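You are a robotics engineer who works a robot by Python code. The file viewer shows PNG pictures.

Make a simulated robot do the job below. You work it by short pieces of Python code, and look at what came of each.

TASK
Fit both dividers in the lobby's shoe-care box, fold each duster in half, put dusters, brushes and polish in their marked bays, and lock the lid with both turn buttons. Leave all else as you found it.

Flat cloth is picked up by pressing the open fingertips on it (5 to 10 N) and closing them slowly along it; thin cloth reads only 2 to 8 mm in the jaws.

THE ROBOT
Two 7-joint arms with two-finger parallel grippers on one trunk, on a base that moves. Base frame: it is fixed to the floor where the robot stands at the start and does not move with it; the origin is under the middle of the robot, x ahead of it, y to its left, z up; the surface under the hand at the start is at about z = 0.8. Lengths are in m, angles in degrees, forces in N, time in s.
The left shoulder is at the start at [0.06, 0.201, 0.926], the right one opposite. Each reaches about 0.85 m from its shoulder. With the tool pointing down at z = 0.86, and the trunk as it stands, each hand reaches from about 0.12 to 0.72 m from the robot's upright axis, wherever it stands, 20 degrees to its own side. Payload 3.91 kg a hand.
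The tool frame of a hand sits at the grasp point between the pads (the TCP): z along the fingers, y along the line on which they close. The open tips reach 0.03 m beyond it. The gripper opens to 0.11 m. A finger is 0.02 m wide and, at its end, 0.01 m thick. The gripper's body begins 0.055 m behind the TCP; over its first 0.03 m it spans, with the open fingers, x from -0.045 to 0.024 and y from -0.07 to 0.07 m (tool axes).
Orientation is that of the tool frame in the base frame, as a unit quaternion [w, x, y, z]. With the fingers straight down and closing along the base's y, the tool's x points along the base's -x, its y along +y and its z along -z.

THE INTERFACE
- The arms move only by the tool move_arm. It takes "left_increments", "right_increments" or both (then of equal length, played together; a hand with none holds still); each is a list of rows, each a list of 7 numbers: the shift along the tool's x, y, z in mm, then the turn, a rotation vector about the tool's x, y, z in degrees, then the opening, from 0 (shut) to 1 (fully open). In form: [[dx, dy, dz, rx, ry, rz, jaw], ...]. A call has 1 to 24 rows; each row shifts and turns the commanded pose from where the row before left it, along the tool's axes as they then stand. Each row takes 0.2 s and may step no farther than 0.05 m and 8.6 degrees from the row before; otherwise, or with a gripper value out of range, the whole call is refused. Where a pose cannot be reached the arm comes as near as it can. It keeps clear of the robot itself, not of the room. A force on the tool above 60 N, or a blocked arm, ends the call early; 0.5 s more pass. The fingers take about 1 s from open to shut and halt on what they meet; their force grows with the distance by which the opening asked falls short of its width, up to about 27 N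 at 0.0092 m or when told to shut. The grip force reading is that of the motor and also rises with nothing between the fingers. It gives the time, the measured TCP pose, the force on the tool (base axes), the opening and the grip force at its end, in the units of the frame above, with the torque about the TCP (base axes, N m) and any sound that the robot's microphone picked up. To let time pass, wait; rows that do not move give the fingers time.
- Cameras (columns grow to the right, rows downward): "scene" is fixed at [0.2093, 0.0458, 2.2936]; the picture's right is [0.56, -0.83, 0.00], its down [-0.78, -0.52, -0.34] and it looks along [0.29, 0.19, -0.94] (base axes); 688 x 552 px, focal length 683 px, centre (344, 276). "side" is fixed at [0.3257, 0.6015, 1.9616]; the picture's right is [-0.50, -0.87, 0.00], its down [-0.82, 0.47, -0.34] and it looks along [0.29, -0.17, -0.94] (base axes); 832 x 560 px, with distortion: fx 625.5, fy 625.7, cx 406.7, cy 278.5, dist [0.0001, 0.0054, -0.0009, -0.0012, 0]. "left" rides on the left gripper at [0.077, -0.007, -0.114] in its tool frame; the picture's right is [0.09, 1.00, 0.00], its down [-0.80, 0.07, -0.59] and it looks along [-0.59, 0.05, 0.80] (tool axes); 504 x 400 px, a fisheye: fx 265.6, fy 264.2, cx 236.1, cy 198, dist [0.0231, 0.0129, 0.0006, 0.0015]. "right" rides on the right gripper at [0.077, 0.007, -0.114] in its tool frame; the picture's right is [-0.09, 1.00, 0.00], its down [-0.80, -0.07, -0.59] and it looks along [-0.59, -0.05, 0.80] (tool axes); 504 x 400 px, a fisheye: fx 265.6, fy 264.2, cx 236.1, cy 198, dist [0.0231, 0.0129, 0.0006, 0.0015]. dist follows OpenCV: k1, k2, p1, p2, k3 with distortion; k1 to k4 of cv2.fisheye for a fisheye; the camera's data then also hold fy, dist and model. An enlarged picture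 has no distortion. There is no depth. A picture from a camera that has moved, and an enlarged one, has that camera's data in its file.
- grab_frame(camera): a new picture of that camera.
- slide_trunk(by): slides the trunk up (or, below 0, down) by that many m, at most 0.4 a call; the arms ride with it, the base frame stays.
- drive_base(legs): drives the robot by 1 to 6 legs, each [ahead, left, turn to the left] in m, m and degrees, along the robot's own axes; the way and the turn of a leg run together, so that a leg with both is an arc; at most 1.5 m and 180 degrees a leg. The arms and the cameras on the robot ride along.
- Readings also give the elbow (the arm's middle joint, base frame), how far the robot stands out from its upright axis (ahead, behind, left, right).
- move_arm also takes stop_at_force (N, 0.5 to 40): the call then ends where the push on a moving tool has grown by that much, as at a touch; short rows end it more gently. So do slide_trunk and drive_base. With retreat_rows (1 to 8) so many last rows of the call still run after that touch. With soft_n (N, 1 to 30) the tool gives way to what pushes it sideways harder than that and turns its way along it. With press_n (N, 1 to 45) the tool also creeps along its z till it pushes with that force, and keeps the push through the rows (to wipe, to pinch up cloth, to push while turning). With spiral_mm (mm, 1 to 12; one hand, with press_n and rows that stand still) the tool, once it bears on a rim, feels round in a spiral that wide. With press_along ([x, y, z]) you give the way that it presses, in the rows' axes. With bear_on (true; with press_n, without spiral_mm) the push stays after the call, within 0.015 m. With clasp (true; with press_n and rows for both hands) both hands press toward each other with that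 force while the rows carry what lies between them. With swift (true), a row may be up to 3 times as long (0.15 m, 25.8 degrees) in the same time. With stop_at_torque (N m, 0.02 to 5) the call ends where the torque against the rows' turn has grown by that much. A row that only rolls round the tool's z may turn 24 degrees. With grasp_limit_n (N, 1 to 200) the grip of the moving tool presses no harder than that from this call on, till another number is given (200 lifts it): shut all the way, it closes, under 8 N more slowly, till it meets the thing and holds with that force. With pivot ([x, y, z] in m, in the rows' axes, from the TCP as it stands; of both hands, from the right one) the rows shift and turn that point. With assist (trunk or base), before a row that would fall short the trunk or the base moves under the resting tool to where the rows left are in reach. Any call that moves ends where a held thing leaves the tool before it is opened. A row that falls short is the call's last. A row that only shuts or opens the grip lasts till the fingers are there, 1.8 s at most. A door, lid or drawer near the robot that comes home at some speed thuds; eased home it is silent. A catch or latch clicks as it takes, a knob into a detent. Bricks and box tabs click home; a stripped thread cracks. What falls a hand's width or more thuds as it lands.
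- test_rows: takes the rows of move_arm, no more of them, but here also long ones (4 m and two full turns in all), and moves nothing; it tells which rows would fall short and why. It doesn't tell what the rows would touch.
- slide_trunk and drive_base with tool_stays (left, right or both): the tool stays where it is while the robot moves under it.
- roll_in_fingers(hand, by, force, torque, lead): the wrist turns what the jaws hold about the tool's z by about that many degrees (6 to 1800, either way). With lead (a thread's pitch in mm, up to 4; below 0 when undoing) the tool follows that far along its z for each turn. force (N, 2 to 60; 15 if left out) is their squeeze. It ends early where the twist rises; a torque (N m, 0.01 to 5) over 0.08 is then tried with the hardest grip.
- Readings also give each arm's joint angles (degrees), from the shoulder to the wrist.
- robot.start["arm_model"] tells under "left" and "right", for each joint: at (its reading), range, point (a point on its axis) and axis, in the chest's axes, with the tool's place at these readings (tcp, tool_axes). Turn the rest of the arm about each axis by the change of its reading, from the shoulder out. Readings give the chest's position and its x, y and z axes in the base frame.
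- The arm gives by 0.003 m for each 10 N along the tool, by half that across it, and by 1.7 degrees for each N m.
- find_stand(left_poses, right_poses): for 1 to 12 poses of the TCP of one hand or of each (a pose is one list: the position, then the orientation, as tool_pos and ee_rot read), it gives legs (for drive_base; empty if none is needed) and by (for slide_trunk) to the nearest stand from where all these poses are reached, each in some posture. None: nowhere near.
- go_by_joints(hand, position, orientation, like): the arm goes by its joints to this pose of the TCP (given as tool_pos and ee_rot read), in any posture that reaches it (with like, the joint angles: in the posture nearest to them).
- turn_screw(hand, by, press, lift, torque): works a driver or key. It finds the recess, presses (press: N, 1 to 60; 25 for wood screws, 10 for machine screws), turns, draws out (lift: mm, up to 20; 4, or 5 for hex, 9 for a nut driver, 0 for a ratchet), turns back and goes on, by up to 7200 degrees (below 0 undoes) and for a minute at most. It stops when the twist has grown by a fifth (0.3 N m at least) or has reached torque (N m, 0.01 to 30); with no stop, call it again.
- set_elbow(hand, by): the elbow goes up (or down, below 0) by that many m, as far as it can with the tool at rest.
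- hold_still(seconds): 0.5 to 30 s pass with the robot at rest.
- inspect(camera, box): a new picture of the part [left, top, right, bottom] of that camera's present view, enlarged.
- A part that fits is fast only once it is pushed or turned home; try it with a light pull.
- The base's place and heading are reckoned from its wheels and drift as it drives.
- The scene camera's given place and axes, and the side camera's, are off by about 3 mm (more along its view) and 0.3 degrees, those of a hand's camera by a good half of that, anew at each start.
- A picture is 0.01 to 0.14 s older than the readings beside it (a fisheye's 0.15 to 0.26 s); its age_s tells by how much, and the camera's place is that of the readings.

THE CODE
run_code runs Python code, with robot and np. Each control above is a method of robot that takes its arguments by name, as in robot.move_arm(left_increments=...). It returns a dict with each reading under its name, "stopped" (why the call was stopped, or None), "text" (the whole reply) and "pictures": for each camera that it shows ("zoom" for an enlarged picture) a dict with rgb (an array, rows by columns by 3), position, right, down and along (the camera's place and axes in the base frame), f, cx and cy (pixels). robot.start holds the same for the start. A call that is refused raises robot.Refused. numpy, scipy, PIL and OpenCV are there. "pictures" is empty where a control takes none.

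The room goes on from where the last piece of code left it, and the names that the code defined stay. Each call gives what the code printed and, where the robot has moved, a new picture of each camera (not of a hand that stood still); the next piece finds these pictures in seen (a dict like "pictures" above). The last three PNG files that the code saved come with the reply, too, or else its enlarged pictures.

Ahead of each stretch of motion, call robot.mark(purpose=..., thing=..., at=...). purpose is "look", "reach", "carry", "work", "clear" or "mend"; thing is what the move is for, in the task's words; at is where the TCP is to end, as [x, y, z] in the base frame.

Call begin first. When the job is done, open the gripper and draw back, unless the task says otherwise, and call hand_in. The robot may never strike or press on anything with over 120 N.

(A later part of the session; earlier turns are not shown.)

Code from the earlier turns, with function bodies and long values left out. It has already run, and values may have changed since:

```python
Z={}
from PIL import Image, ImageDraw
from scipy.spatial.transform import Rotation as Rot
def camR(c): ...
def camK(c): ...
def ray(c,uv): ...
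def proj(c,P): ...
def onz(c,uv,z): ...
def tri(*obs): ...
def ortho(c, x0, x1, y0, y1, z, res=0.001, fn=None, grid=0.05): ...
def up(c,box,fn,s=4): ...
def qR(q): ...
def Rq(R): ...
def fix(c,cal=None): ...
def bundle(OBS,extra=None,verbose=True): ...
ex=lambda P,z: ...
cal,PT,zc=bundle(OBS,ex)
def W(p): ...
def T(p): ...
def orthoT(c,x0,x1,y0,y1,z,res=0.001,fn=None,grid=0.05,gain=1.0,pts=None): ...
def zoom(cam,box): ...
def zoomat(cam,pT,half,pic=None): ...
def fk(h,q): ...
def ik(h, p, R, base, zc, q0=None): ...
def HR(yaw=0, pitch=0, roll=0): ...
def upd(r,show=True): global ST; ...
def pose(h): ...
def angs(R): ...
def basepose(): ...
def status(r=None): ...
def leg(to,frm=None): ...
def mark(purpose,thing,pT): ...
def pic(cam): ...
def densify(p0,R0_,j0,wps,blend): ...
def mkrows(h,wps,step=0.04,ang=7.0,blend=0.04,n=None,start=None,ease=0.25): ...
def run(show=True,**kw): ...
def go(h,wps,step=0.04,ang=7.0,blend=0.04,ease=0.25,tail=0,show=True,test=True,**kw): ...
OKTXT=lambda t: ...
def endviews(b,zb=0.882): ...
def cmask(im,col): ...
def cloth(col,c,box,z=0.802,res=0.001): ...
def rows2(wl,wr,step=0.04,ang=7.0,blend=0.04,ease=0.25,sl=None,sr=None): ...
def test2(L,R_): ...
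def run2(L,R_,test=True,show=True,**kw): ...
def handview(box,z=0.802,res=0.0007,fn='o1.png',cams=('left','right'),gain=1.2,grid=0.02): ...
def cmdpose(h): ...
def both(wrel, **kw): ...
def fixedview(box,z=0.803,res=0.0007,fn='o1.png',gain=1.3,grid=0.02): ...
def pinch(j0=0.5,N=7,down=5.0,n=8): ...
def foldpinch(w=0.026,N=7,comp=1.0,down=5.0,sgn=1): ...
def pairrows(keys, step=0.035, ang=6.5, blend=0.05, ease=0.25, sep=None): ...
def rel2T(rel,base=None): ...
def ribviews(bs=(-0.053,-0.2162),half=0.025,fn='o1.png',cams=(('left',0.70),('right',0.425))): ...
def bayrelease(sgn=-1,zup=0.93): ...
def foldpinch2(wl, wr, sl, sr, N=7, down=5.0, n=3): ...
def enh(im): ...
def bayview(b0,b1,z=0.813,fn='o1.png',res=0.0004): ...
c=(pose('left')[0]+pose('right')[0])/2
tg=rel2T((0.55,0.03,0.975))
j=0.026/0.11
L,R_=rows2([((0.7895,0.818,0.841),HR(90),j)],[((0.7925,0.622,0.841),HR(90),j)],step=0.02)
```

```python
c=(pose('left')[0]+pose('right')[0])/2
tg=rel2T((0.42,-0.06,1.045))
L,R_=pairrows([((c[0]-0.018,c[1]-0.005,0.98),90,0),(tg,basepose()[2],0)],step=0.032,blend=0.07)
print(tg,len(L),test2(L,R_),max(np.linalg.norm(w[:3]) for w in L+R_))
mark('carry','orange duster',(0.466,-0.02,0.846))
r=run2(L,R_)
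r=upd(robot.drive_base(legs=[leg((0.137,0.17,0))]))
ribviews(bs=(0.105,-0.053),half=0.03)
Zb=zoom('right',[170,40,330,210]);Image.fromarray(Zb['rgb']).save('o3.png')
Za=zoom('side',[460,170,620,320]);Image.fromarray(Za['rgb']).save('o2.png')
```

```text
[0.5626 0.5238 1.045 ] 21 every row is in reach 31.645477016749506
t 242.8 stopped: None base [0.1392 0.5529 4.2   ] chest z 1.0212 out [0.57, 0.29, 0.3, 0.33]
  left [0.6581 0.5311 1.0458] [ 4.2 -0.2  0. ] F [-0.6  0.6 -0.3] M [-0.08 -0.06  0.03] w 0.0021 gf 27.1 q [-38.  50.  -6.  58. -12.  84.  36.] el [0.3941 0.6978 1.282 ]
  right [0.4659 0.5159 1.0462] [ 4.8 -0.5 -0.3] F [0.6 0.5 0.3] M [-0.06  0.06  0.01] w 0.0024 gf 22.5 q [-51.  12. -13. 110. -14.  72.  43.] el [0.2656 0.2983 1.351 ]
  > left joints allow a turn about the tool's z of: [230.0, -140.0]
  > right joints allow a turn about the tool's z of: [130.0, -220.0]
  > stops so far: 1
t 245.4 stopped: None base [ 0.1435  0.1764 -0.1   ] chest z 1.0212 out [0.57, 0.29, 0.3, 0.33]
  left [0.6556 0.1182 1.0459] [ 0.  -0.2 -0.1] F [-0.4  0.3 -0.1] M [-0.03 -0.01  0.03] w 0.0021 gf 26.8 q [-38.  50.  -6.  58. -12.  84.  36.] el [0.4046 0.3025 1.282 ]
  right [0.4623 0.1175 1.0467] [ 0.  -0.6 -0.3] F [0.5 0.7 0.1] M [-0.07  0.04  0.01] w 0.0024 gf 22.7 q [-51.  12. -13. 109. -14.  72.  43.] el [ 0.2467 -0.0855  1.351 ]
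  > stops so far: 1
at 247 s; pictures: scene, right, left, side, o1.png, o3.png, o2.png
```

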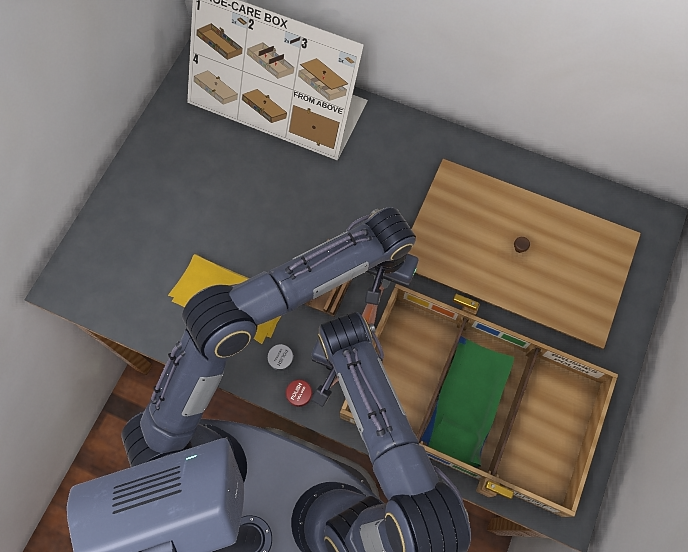

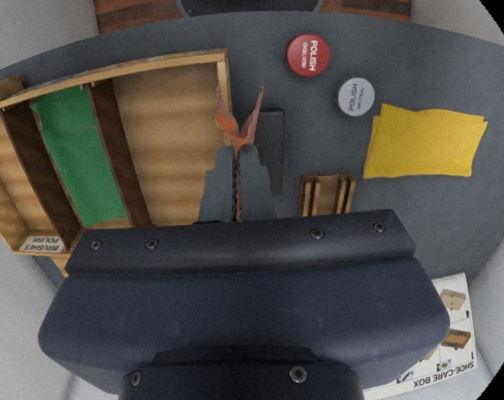

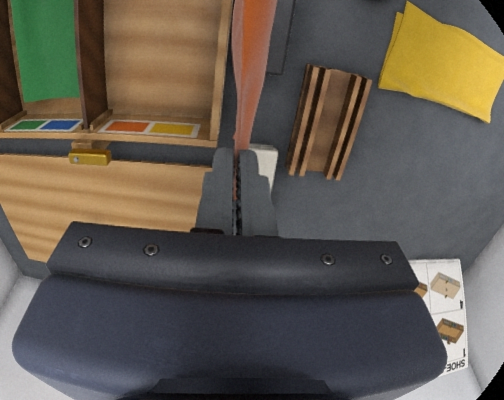

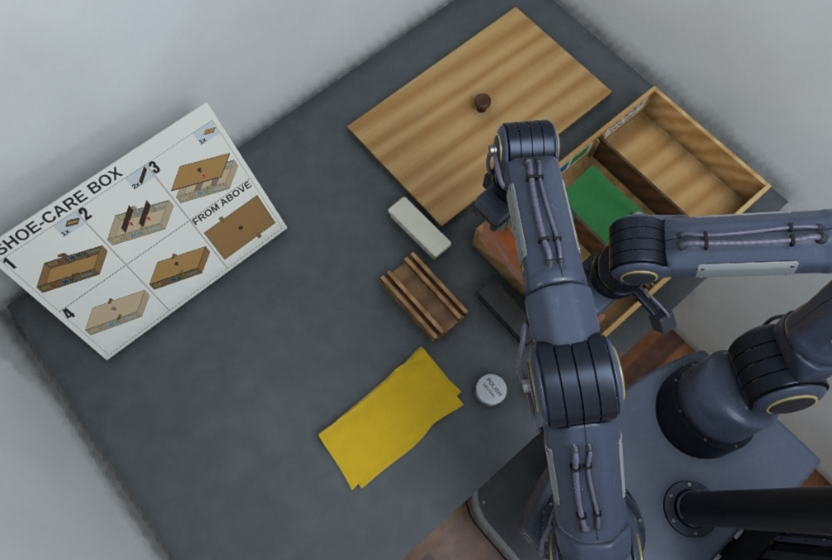

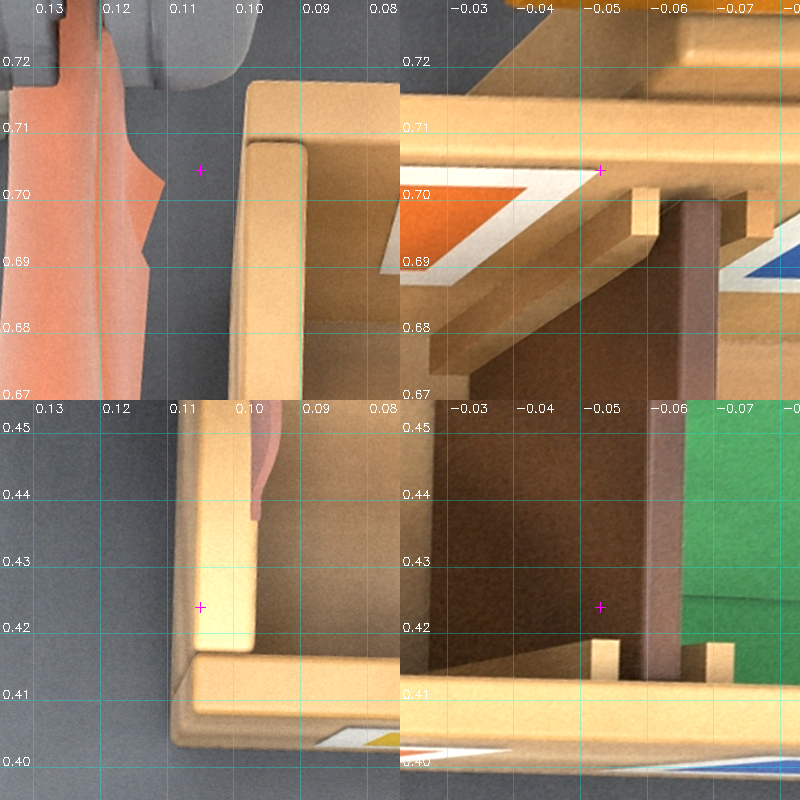

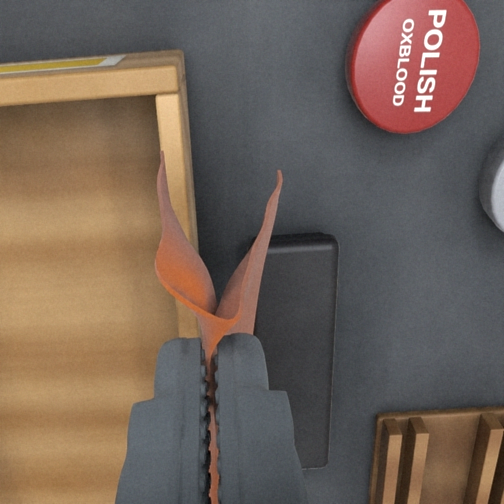

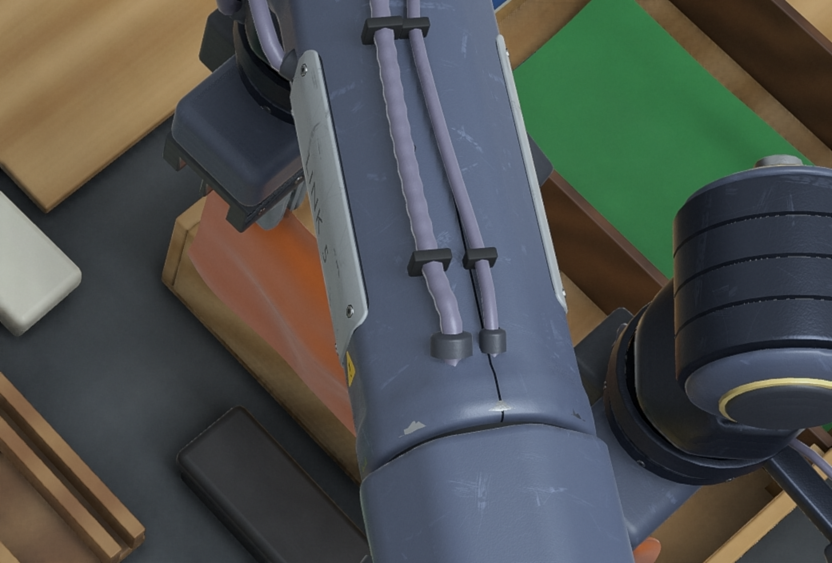

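```python
A=0.559;Y=-1.3
L,R_=pairrows([((A,0.068,1.035),Y,0),((A,0.068,0.99),Y,0),((A,0.088,0.955),Y,0),((A,0.086,0.941),Y,0),((A,0.062,0.925),Y,0),((A,-0.033,0.847),Y,0)],step=0.0165,blend=0.012)
print(len(L),test2(L,R_))
mark('carry','orange duster',(0.462,-0.031,0.847))
r=run2(L,R_)
bayview(-0.07,0.11,z=0.809)
```

```text
21 every row is in reach
t 251.9 stopped: None base [ 0.1435  0.1765 -0.1   ] chest z 1.0212 out [0.57, 0.29, 0.3, 0.32]
  left [ 0.6552 -0.0364  0.8474] [-1.5  0.1 -0. ] F [-0.6  0.5  0.1] M [-0.07 -0.06  0.03] w 0.0021 gf 26.5 q [-43.  82.  -5.  39. -11.  73.  45.] el [0.4474 0.1799 1.146 ]
  right [ 0.4624 -0.0322  0.8468] [-1.4 -0.  -0.2] F [0.7 0.5 0.5] M [-0.06  0.07  0.01] w 0.0024 gf 23.3 q [-23.  24. -24. 133. -24.  27.  23.] el [ 0.3267 -0.0817  1.33  ]
  > left joints allow a turn about the tool's z of: [230.0, -140.0]
  > right joints allow a turn about the tool's z of: [230.0, -220.0]
  > stops so far: 1
at 252 s; pictures: scene, right, left, side, o1.png
```

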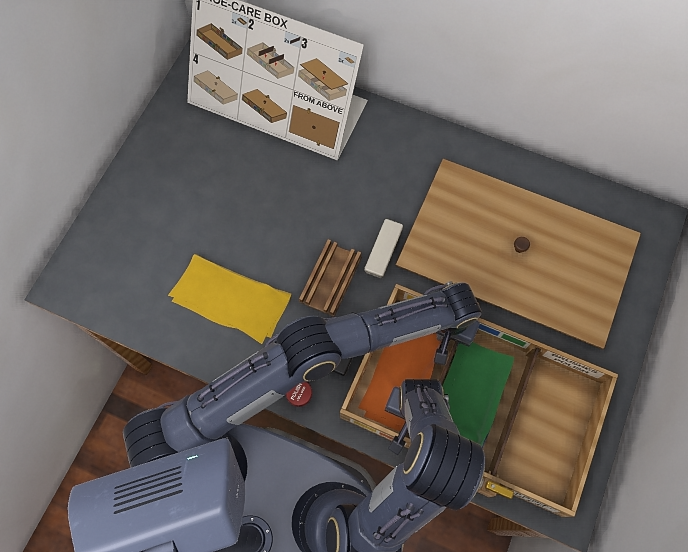

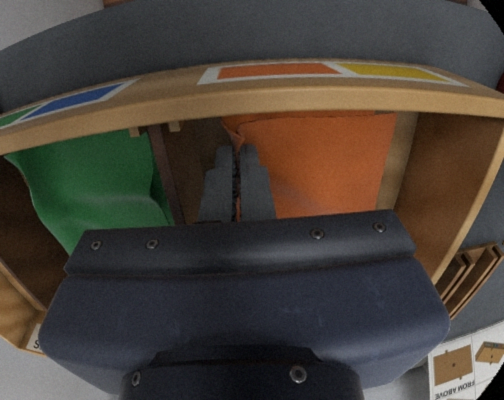

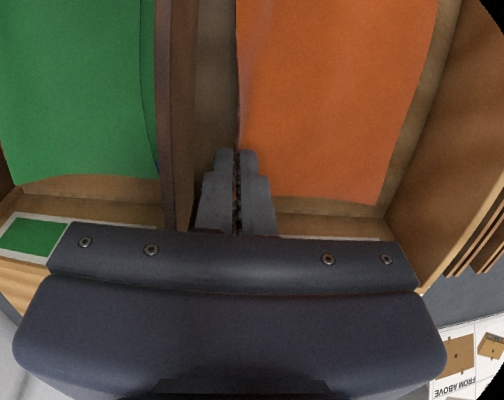

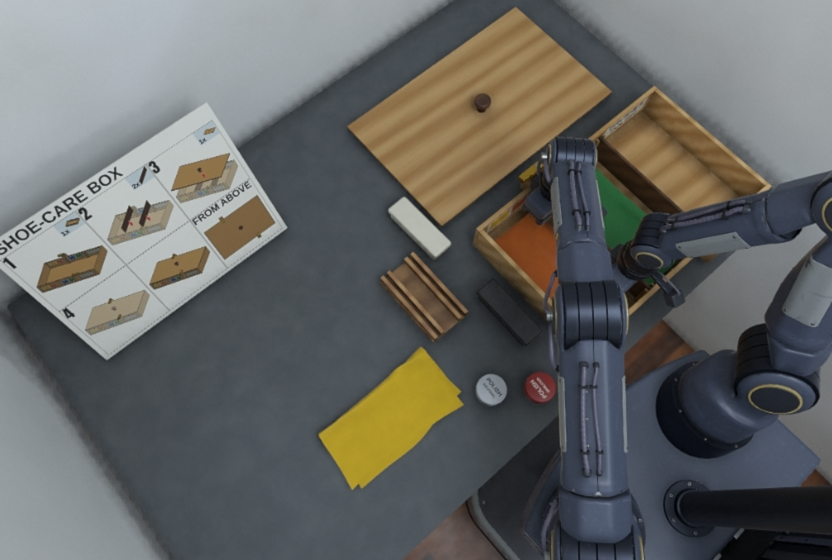

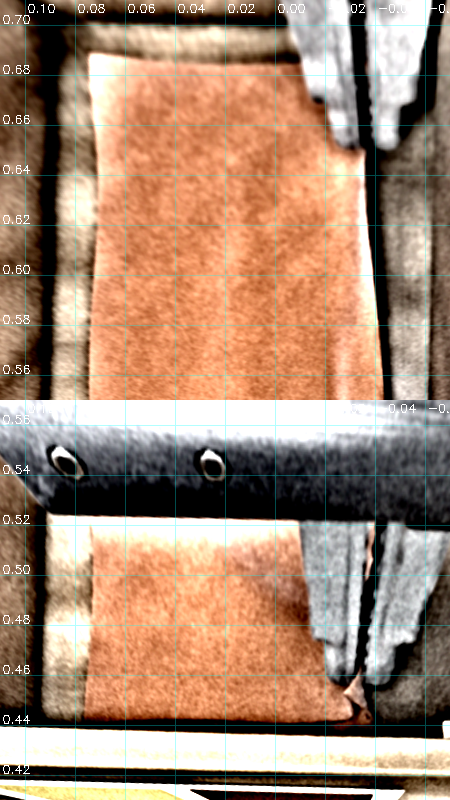

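```python
mark('clear','orange duster',(0.462,-0.03,0.95))
c,y=bayrelease()
mark('reach','yellow duster',(0.61,0.346,0.833))
L,R_=pairrows([(c+[0,-0.005,0.002],y,-5,0.13),(c+[0,0.0,0.035],y,-4,0.13),(c+[0,0.012,0.115],y,0,0.2),((0.615,0.42,0.955),88.7,0,0.28),((0.621,0.444,0.875),88.7,0,0.28)],step=0.042,ang=7.5,blend=0.04,sep=0.195)
print(len(L),test2(L,R_))
r=run2(L,R_)
handview((0.46,0.68,0.29,0.61),res=0.0006)
```

```text
21 every row is in reach
t 257.7 stopped: None base [ 0.1435  0.1765 -0.1   ] chest z 1.0215 out [0.53, 0.29, 0.42, 0.3]
  left [0.6216 0.5418 0.8736] [88.7 -0.1 -0.2] F [-0.4  0.5  0.2] M [-0.08 -0.06  0.  ] w 0.0291 gf 0.0 q [ -5.  36. -33.  92.   0.  49.  67.] el [0.4001 0.4568 1.285 ]
  right [0.6194 0.3468 0.8774] [88.5  0.3  0.1] F [ 0.4 -0.1  0.3] M [ 0.01  0.06 -0.01] w 0.0315 gf 0.0 q [-40.  68.   4.  62. -20.  66. -36.] el [0.4416 0.12   1.211 ]
  > left joints allow a turn about the tool's z of: [270.0, -140.0]
  > right joints allow a turn about the tool's z of: [240.0, -150.0]
  > stops so far: 1
at 258 s; pictures: scene, right, left, side, o1.png
```

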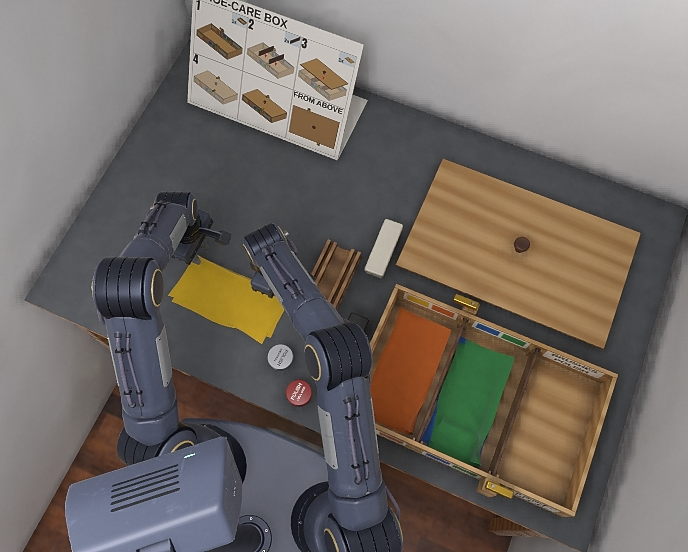

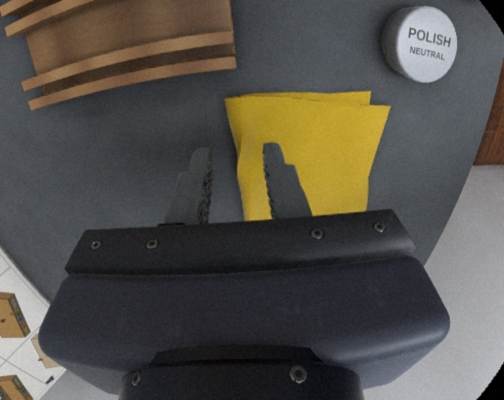

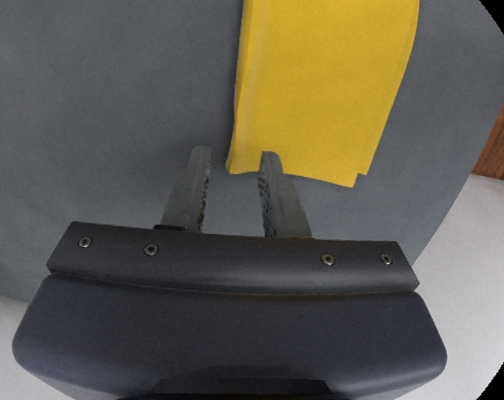

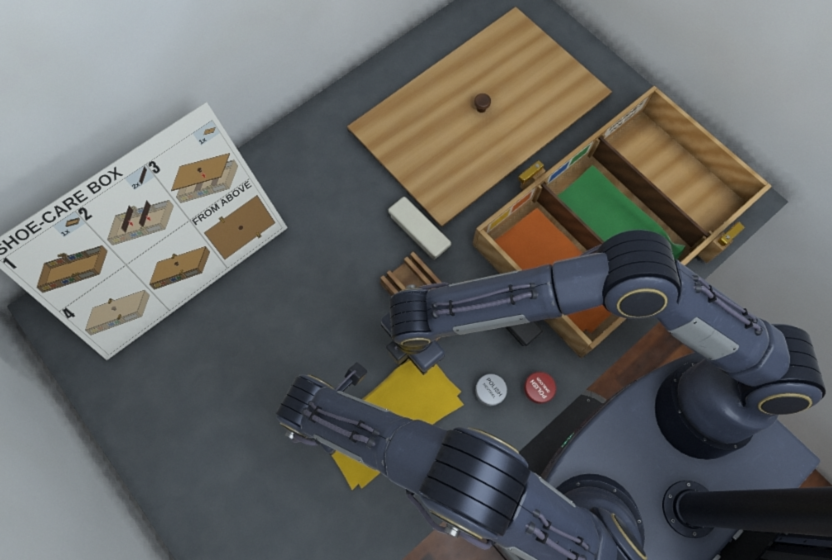

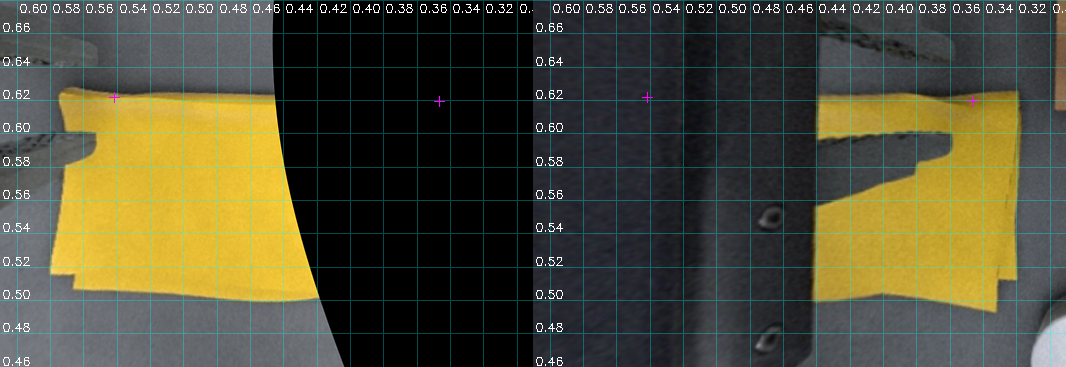

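```python
j=0.028/0.11
L,R_=rows2([((0.6185,0.541,0.843),HR(90),j)],[((0.617,0.346,0.843),HR(90),j)],step=0.02)
r=run2(L,R_,show=False)
mark('work','yellow duster',(0.608,0.346,0.833))
r=foldpinch2(0.028,0.028,17,9,down=6.0)
handview((0.46,0.68,0.29,0.61),res=0.0006)
```

```text
t 261.5 stopped: None base [ 0.1437  0.1765 -0.1   ] chest z 1.0216 out [0.52, 0.29, 0.41, 0.3]
  left [0.6044 0.5402 0.8325] [90.3  0.5  0.3] F [4.3 0.  6.7] M [-0.1  -0.2  -0.01] w 0.0045 gf 5.1 q [ -3.  38. -32.  98.   1.  40.  67.] el [0.4126 0.4586 1.275 ]
  right [0.6097 0.3468 0.8321] [90.4  0.4  0. ] F [4.3 1.4 8.4] M [-0.14 -0.08  0.02] w 0.0054 gf 3.4 q [-40.  71.   3.  65. -22.  59. -36.] el [0.4481 0.1279 1.197 ]
  > left joints allow a turn about the tool's z of: [280.0, -140.0]
  > right joints allow a turn about the tool's z of: [240.0, -150.0]
  > stops so far: 1
at 262 s; pictures: scene, right, left, side, o1.png
```

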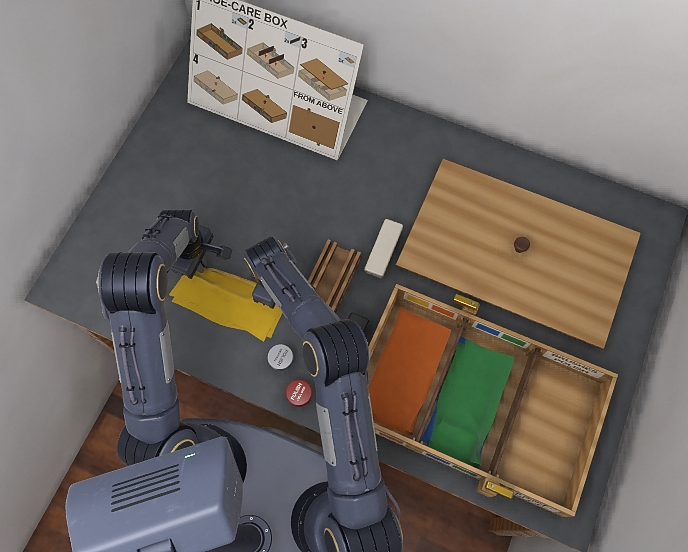

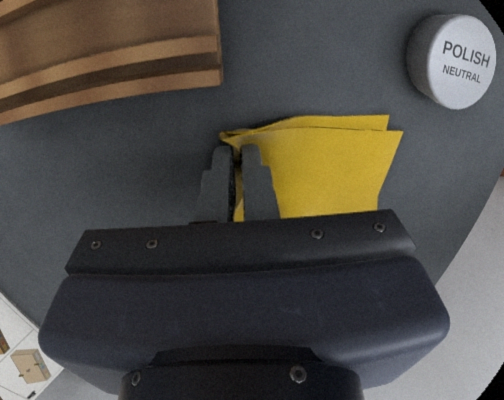

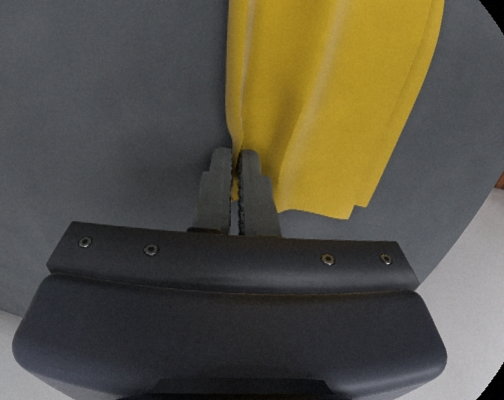

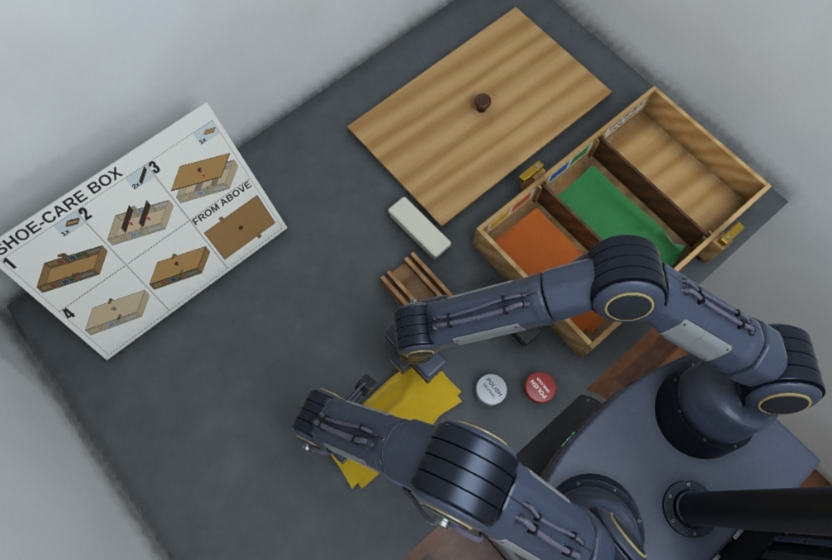

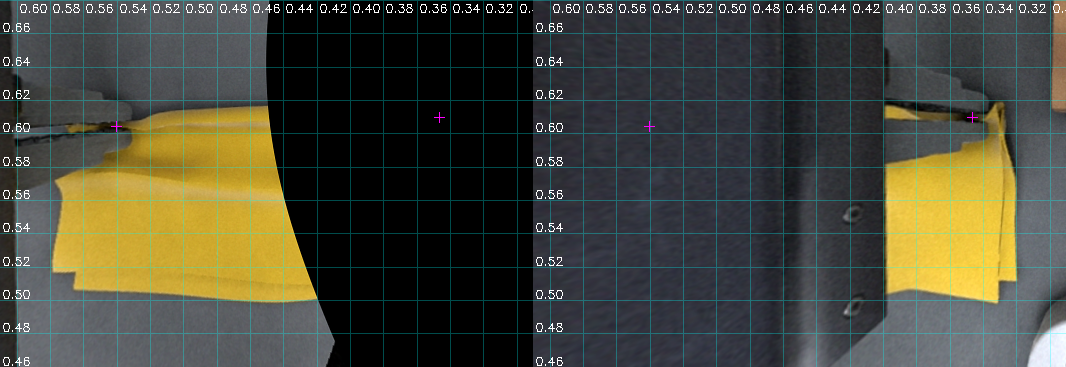

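```python
c=(pose('left')[0]+pose('right')[0])/2
L,R_=pairrows([((c[0]-0.01,c[1]-0.005,1.0),90,0),((0.58,0.27,1.05),35,0),((0.559,0.075,1.045),-1.3,0)],step=0.032,blend=0.07)
print(len(L),test2(L,R_),max(np.linalg.norm(w[:3]) for w in L+R_))
mark('carry','yellow duster',(0.462,-0.03,0.853))
r=run2(L,R_)
zoom('right',[170,40,330,210]);zoom('left',[160,0,330,200]);zoom('side',[460,170,620,320]);
```

```text
23 every row is in reach 40.54916011161258
t 267.3 stopped: None base [ 0.1435  0.1765 -0.1   ] chest z 1.0215 out [0.56, 0.29, 0.3, 0.36]
  left [0.6533 0.0745 1.0455] [-1.2 -0.4 -0.1] F [-0.5  0.7 -0.2] M [-0.09 -0.05  0.03] w 0.0024 gf 27.0 q [-42.  55.  -7.  50. -10.  87.  38.] el [0.4101 0.271  1.267 ]
  right [0.4618 0.0775 1.0453] [-1.4 -0.6 -0.3] F [-0.1  0.2  0.5] M [-0.03 -0.    0.02] w 0.0021 gf 26.7 q [-48.   8. -15. 112. -16.  72.  40.] el [ 0.2314 -0.1081  1.348 ]
  > left joints allow a turn about the tool's z of: [220.0, -140.0]
  > right joints allow a turn about the tool's z of: [130.0, -210.0]
  > stops so far: 1
at 268 s; pictures: scene, right, left, side, 392_zoom.png, 393_zoom.png, 394_zoom.png
```

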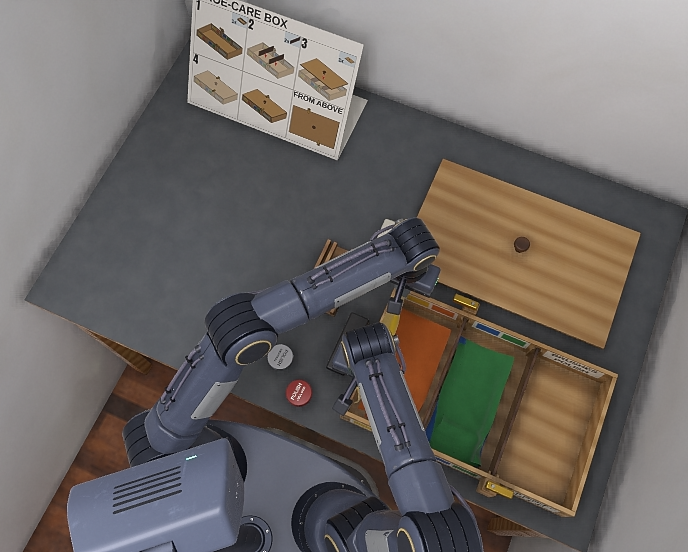

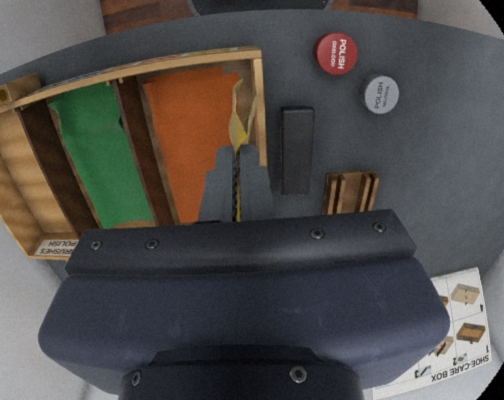

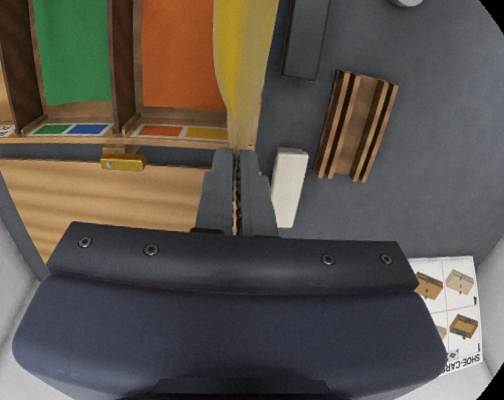

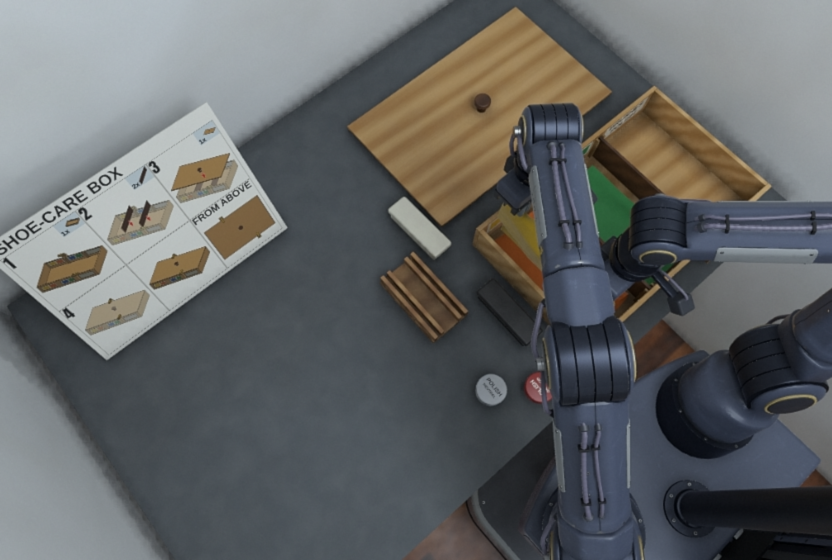

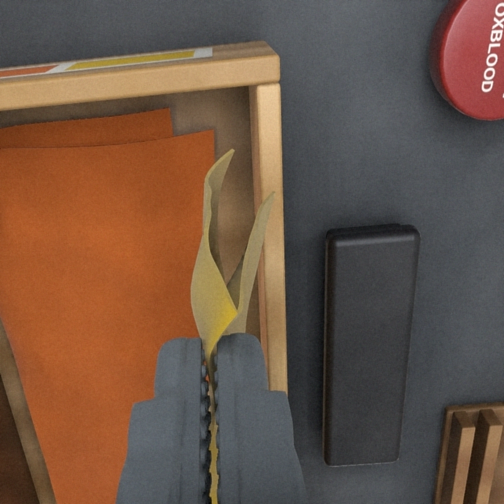

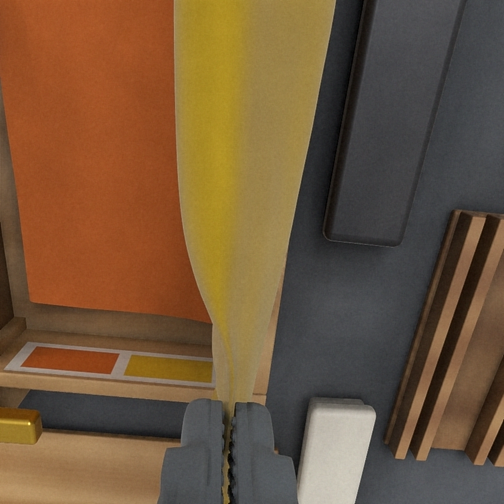

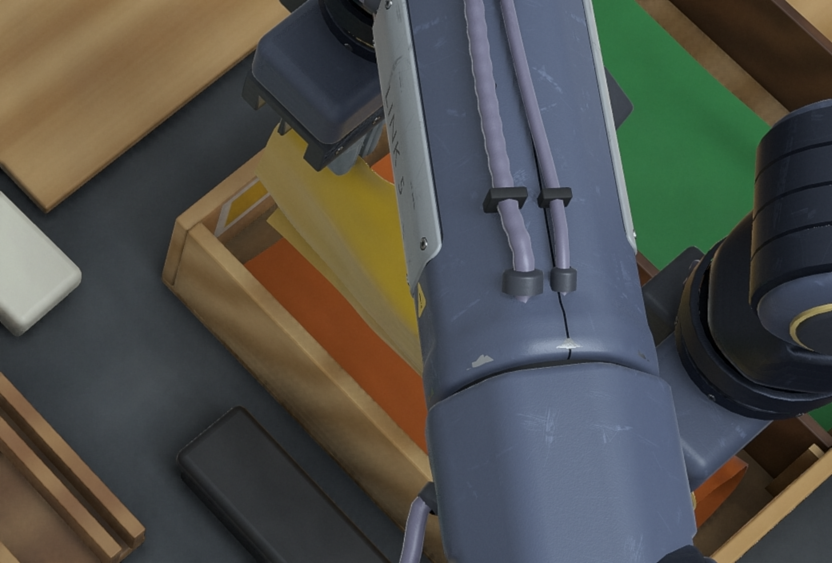

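```python
A=0.559;Y=-1.3
L,R_=pairrows([((A,0.066,1.0),Y,0),((A,0.08,0.957),Y,0),((A,0.077,0.944),Y,0),((A,0.056,0.929),Y,0),((A,-0.034,0.853),Y,0)],step=0.0165,blend=0.012)
print(len(L),test2(L,R_))
mark('carry','yellow duster',(0.462,-0.032,0.853))
r=run2(L,R_)
mark('clear','yellow duster',(0.462,0.02,0.93))
c,y=bayrelease()
L,R_=pairrows([(c+[0,-0.004,0.002],y,-5,0.13),(c+[0,0.0,0.035],y,-4,0.13),(c+[0,0.04,0.085],y,0,0.3)],step=0.025,blend=0.02)
r=run2(L,R_)
bayview(-0.07,0.11,z=0.815)
```

```text
18 every row is in reach
t 271.9 stopped: None base [ 0.1435  0.1765 -0.1   ] chest z 1.0213 out [0.57, 0.29, 0.3, 0.32]
  left [ 0.6551 -0.0368  0.8535] [-1.4 -0.4 -0.1] F [-0.4  0.5  0.3] M [-0.05 -0.05  0.04] w 0.0024 gf 26.7 q [-44.  81.  -6.  39.  -9.  74.  44.] el [0.4452 0.1793 1.148 ]
  right [ 0.4631 -0.0318  0.8524] [-1.2  0.3  0.2] F [0.3 0.6 0.2] M [-0.06  0.05  0.01] w 0.0021 gf 26.8 q [-24.  23. -26. 133. -22.  28.  20.] el [ 0.3207 -0.0807  1.333 ]
  > left joints allow a turn about the tool's z of: [230.0, -140.0]
  > right joints allow a turn about the tool's z of: [230.0, -220.0]
  > stops so far: 1
t 274.9 stopped: None base [ 0.1435  0.1765 -0.1   ] chest z 1.0213 out [0.56, 0.29, 0.3, 0.34]
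  left [0.6543 0.0039 0.9379] [-1.7 -0.  -0.1] F [-0.3  0.5  0. ] M [-0.07 -0.05  0.  ] w 0.0312 gf 0.2 q [-43.  69.  -6.  47. -10.  78.  42.] el [0.4316 0.2163 1.21  ]
  right [0.4633 0.0081 0.9381] [-1.6 -0.1  0.1] F [0.5 0.6 0.1] M [-0.1   0.09 -0.03] w 0.0342 gf 0.0 q [-38.  11. -25. 127. -20.  49.  29.] el [ 0.2511 -0.1005  1.347 ]
  > left joints allow a turn about the tool's z of: [230.0, -140.0]
  > right joints allow a turn about the tool's z of: [220.0, -210.0]
  > stops so far: 1
at 275 s; pictures: scene, right, left, side, o1.png
```

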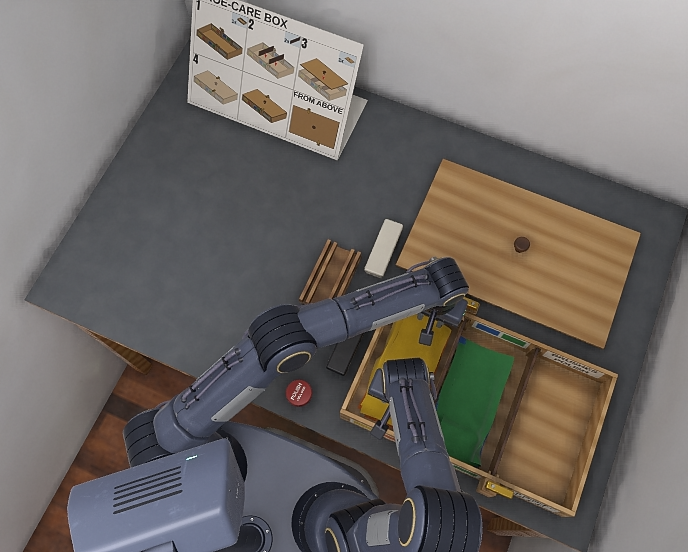

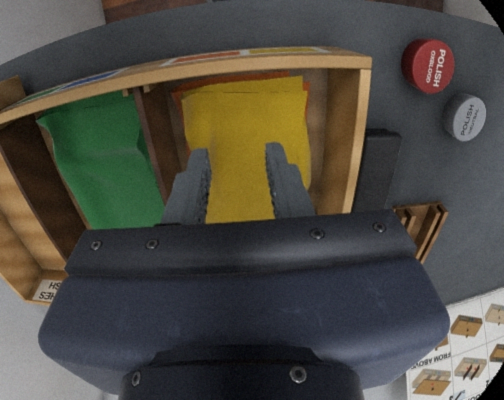

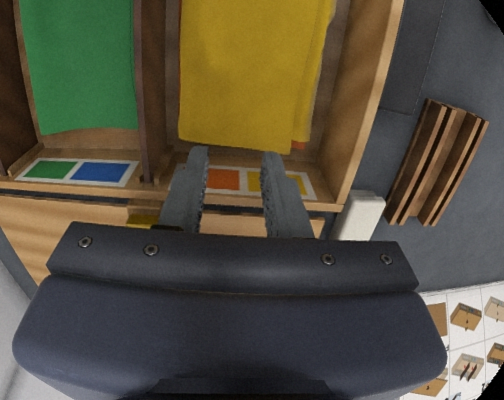

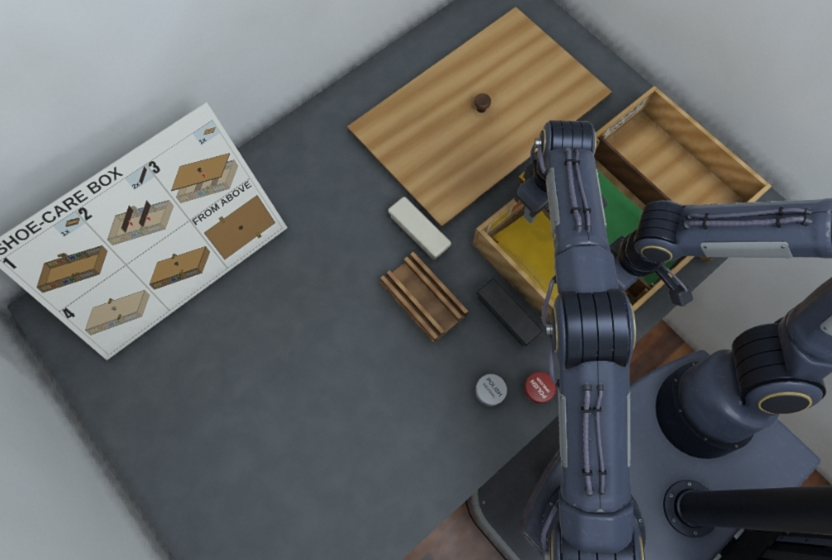

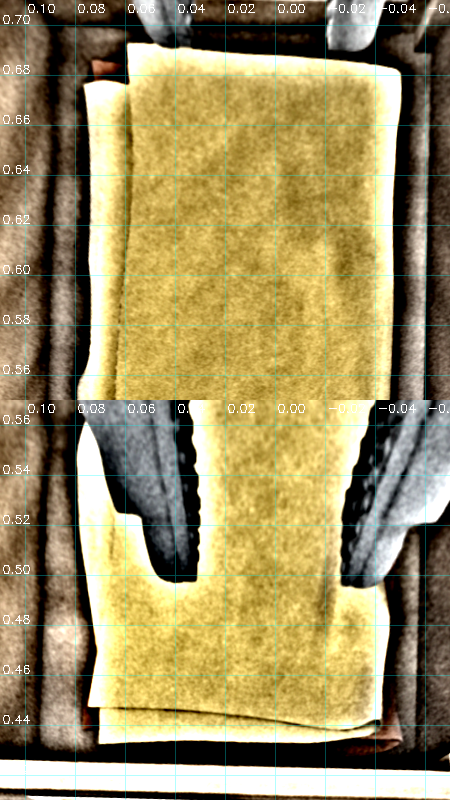

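```python
DR=dict(c=np.array([0.5645,0.028]),t=np.array([0.559,0.0158]),th=-1.3)
def told(p):
    p=np.array(p,float); R=Rot.from_euler('z',DR['th'],degrees=True).as_matrix()[:2,:2]; q=p.copy(); q[:2]=DR['t']+R@(p[:2]-DR['c']); return q
for n,o in dict(wFR=((Z['b'],(555,92)),(Z['c'],(269,38))),wNR=((Z['b'],(481,280)),(Z['c'],(409,178))),wFL=((Z['b'],(494,72)),(Z['c'],(222,76))),wNL=((Z['b'],(419,257)),(Z['c'],(362,216))),
  bFL=((Z['b'],(370,415)),(Z['c'],(491,324))),bFR=((Z['b'],(431,440)),(Z['c'],(540,286))),bNL=((Z['j'],(467,215)),(Z['k'],(312,187))),bNR=((Z['j'],(546,248)),(Z['k'],(381,128)))).items():
    P,e=tri(*[(fix(c),uv) for c,uv in o]); print(n,T(P),e,told(T(P)))
for n in('red','grey','knob'): print(n,told(T(PT[n])))
row=[]
for k in 'bc':
    orthoT(fix(Z[k]),0.48,0.90,0.10,0.24,0.83,0.0006,'o1.png',0.02,1.4); row.append(np.array(Image.open('o1.png')))
orthoT(fix(pic('left')),0.48,0.90,0.10,0.24,0.83,0.0006,'o1.png',0.02,1.4); row.append(np.array(Image.open('o1.png')))
orthoT(fix(pic('right')),0.48,0.90,0.10,0.24,0.83,0.0006,'o1.png',0.02,1.4); row.append(np.array(Image.open('o1.png')))
Image.fromarray(np.hstack(row)).save('o1.png')
zoom('left',[320,170,410,250]);
```

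```text
wFR [0.8748 0.1615 0.8294] [0.4, 0.4] [0.8723 0.1422 0.8294]
wNR [0.7405 0.1558 0.824 ] [0.0, 0.0] [0.7378 0.1396 0.824 ]
wFL [0.8736 0.2027 0.8275] [0.1, 0.1] [0.872  0.1835 0.8275]
wNL [0.7394 0.197  0.8249] [0.6, 0.6] [0.7376 0.1808 0.8249]
bFL [0.6317 0.1836 0.8266] [0.2, 0.2] [0.6297 0.1698 0.8266]
bFR [0.6307 0.1433 0.8289] [0.5, 0.5] [0.6278 0.1295 0.8289]
bNL [0.4973 0.1852 0.8235] [0.0, 0.0] [0.4954 0.1745 0.8235]
bNR [0.4968 0.1439 0.8283] [0.2, 0.2] [0.4939 0.1332 0.8283]
red [0.4204 0.2081 0.8215]
grey [0.4772 0.2784 0.8213]
knob [ 0.9285 -0.1303  0.8405]
at 275 s; pictures: o1.png
```

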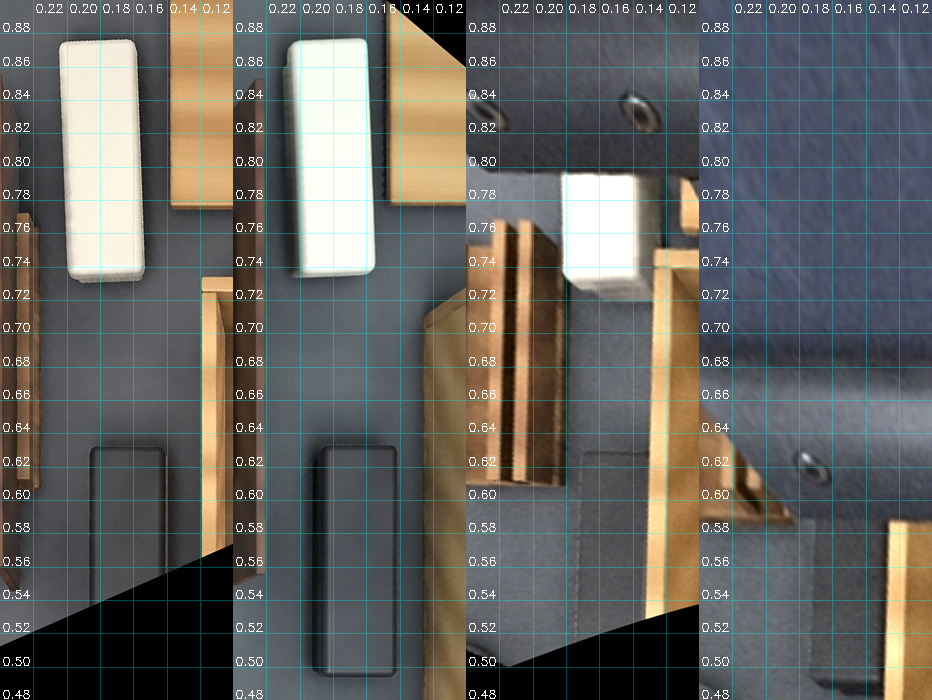

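```python
j=0.058/0.11
L,R_=rows2([((0.63,0.12,0.975),HR(0),0.5),((0.52,0.47,0.98),HR(0),1.0)],[((0.48,0.03,0.955),HR(-1.7),0.4),((0.5616,0.153,0.945),HR(-1.7),j),((0.5616,0.153,0.895),HR(-1.7),j)],step=0.045,blend=0.04)
print(len(L),test2(L,R_))
mark('reach','black brush',(0.5616,0.152,0.84))
r=run2(L,R_)
z=zoom('right',[130,0,350,220]); orthoT(fix(z),0.48,0.64,0.08,0.22,0.83,0.0003,'o1.png',0.01,1.8,pts=[pose('right')[0]]);
```

```text
15 every row is in reach
t 279.0 stopped: None base [ 0.1435  0.1765 -0.1   ] chest z 1.0213 out [0.48, 0.29, 0.37, 0.3]
  left [0.5193 0.4691 0.9795] [ 0.1 -0.3  0. ] F [-0.6  0.6  0.2] M [-0.09 -0.07  0.  ] w 0.1092 gf 0.2 q [-14.   8. -21. 112. -20.  61.   3.] el [0.2484 0.4834 1.34  ]
  right [0.5614 0.1528 0.8959] [-1.6 -0.1 -0.1] F [0.2 0.3 0.1] M [-0.05  0.03 -0.01] w 0.0576 gf 0.0 q [-40.  41. -16. 102. -10.  48.  36.] el [0.3689 0.0224 1.311 ]
  > left joints allow a turn about the tool's z of: [180.0, -170.0]
  > right joints allow a turn about the tool's z of: [190.0, -240.0]
  > stops so far: 1
at 279 s; pictures: scene, right, left, side, o1.png
```

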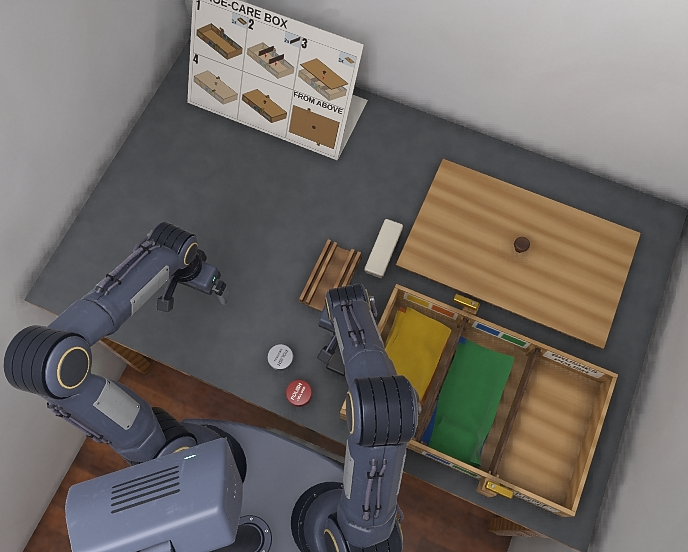

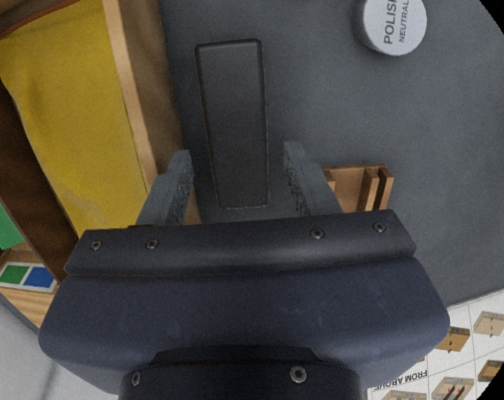

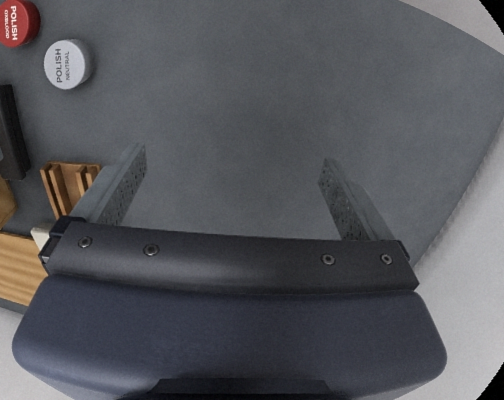

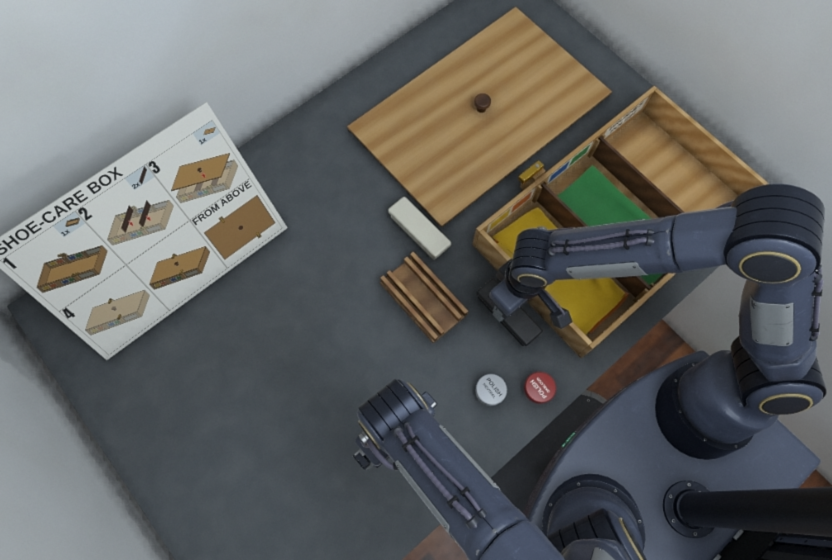

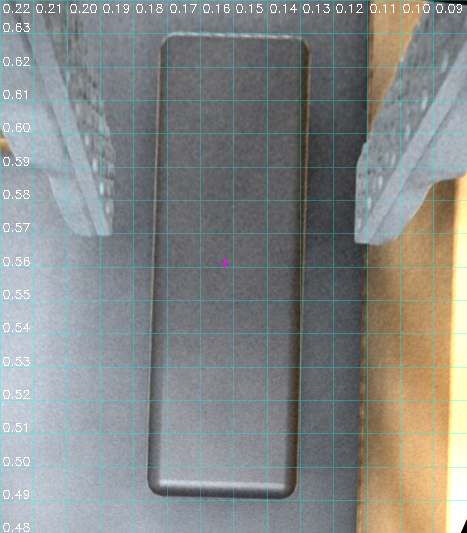

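```python
def grab(h,p,R,j=None,step=0.025):
    rows=mkrows(h,[(p,R,j)],step=step)+[[0,0,0,0,0,0,0]]
    return run(**{h+'_increments':rows})
r=grab('right',(0.5605,0.152,0.840),HR(-1.6))
mark('carry','black brush',(0.613,-0.345,0.846))
r=go('right',[((0.5605,0.154,0.955),HR(-1.6)),((0.613,-0.345,0.955),HR(-1.3)),((0.613,-0.345,0.915),)],step=0.045,blend=0.04)
z=zoom('right',[100,0,400,225]); orthoT(fix(z),0.50,0.72,-0.42,-0.20,0.806,0.0004,'o1.png',0.01,1.5,pts=[pose('right')[0]]);
```

```text
t 281.1 stopped: None base [ 0.1435  0.1765 -0.1   ] chest z 1.0213 out [0.48, 0.29, 0.37, 0.3]
  left [0.5193 0.4691 0.9795] [ 0.1 -0.3  0. ] F [-0.6  0.4  0.2] M [-0.07 -0.08  0.01] w 0.1092 gf 0.2 q [-14.   8. -21. 112. -20.  61.   3.] el [0.2484 0.4834 1.34  ]
  right [0.561  0.1524 0.8398] [-1.7 -0.  -0.3] F [ 0.2 -0.6  2.1] M [-0.06 -0.05 -0.01] w 0.0453 gf 27.1 q [-38.  48. -16. 104. -10.  39.  36.] el [0.398  0.0425 1.289 ]
  > right joints allow a turn about the tool's z of: [190.0, -250.0]
  > stops so far: 1
t 285.5 stopped: None base [ 0.1435  0.1765 -0.1   ] chest z 1.0214 out [0.53, 0.29, 0.37, 0.58]
  left [0.5193 0.468  0.9799] [ 0.1 -0.3  0.1] F [-0.6  0.6 -0.2] M [-0.08 -0.08  0.  ] w 0.1092 gf 0.0 q [-14.   8. -21. 112. -20.  61.   3.] el [0.2474 0.4835 1.34  ]
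  right [ 0.6137 -0.3462  0.9122] [-1.1  0.   0.1] F [ 0.2  0.4 -0.5] M [-0.07  0.03 -0.01] w 0.0453 gf 27.2 q [ 18.  36. -25.  71.  -2.  64. -36.] el [ 0.3895 -0.1775  1.257 ]
  > right joints allow a turn about the tool's z of: [240.0, -150.0]
  > stops so far: 1
at 286 s; pictures: scene, right, side, o1.png
```

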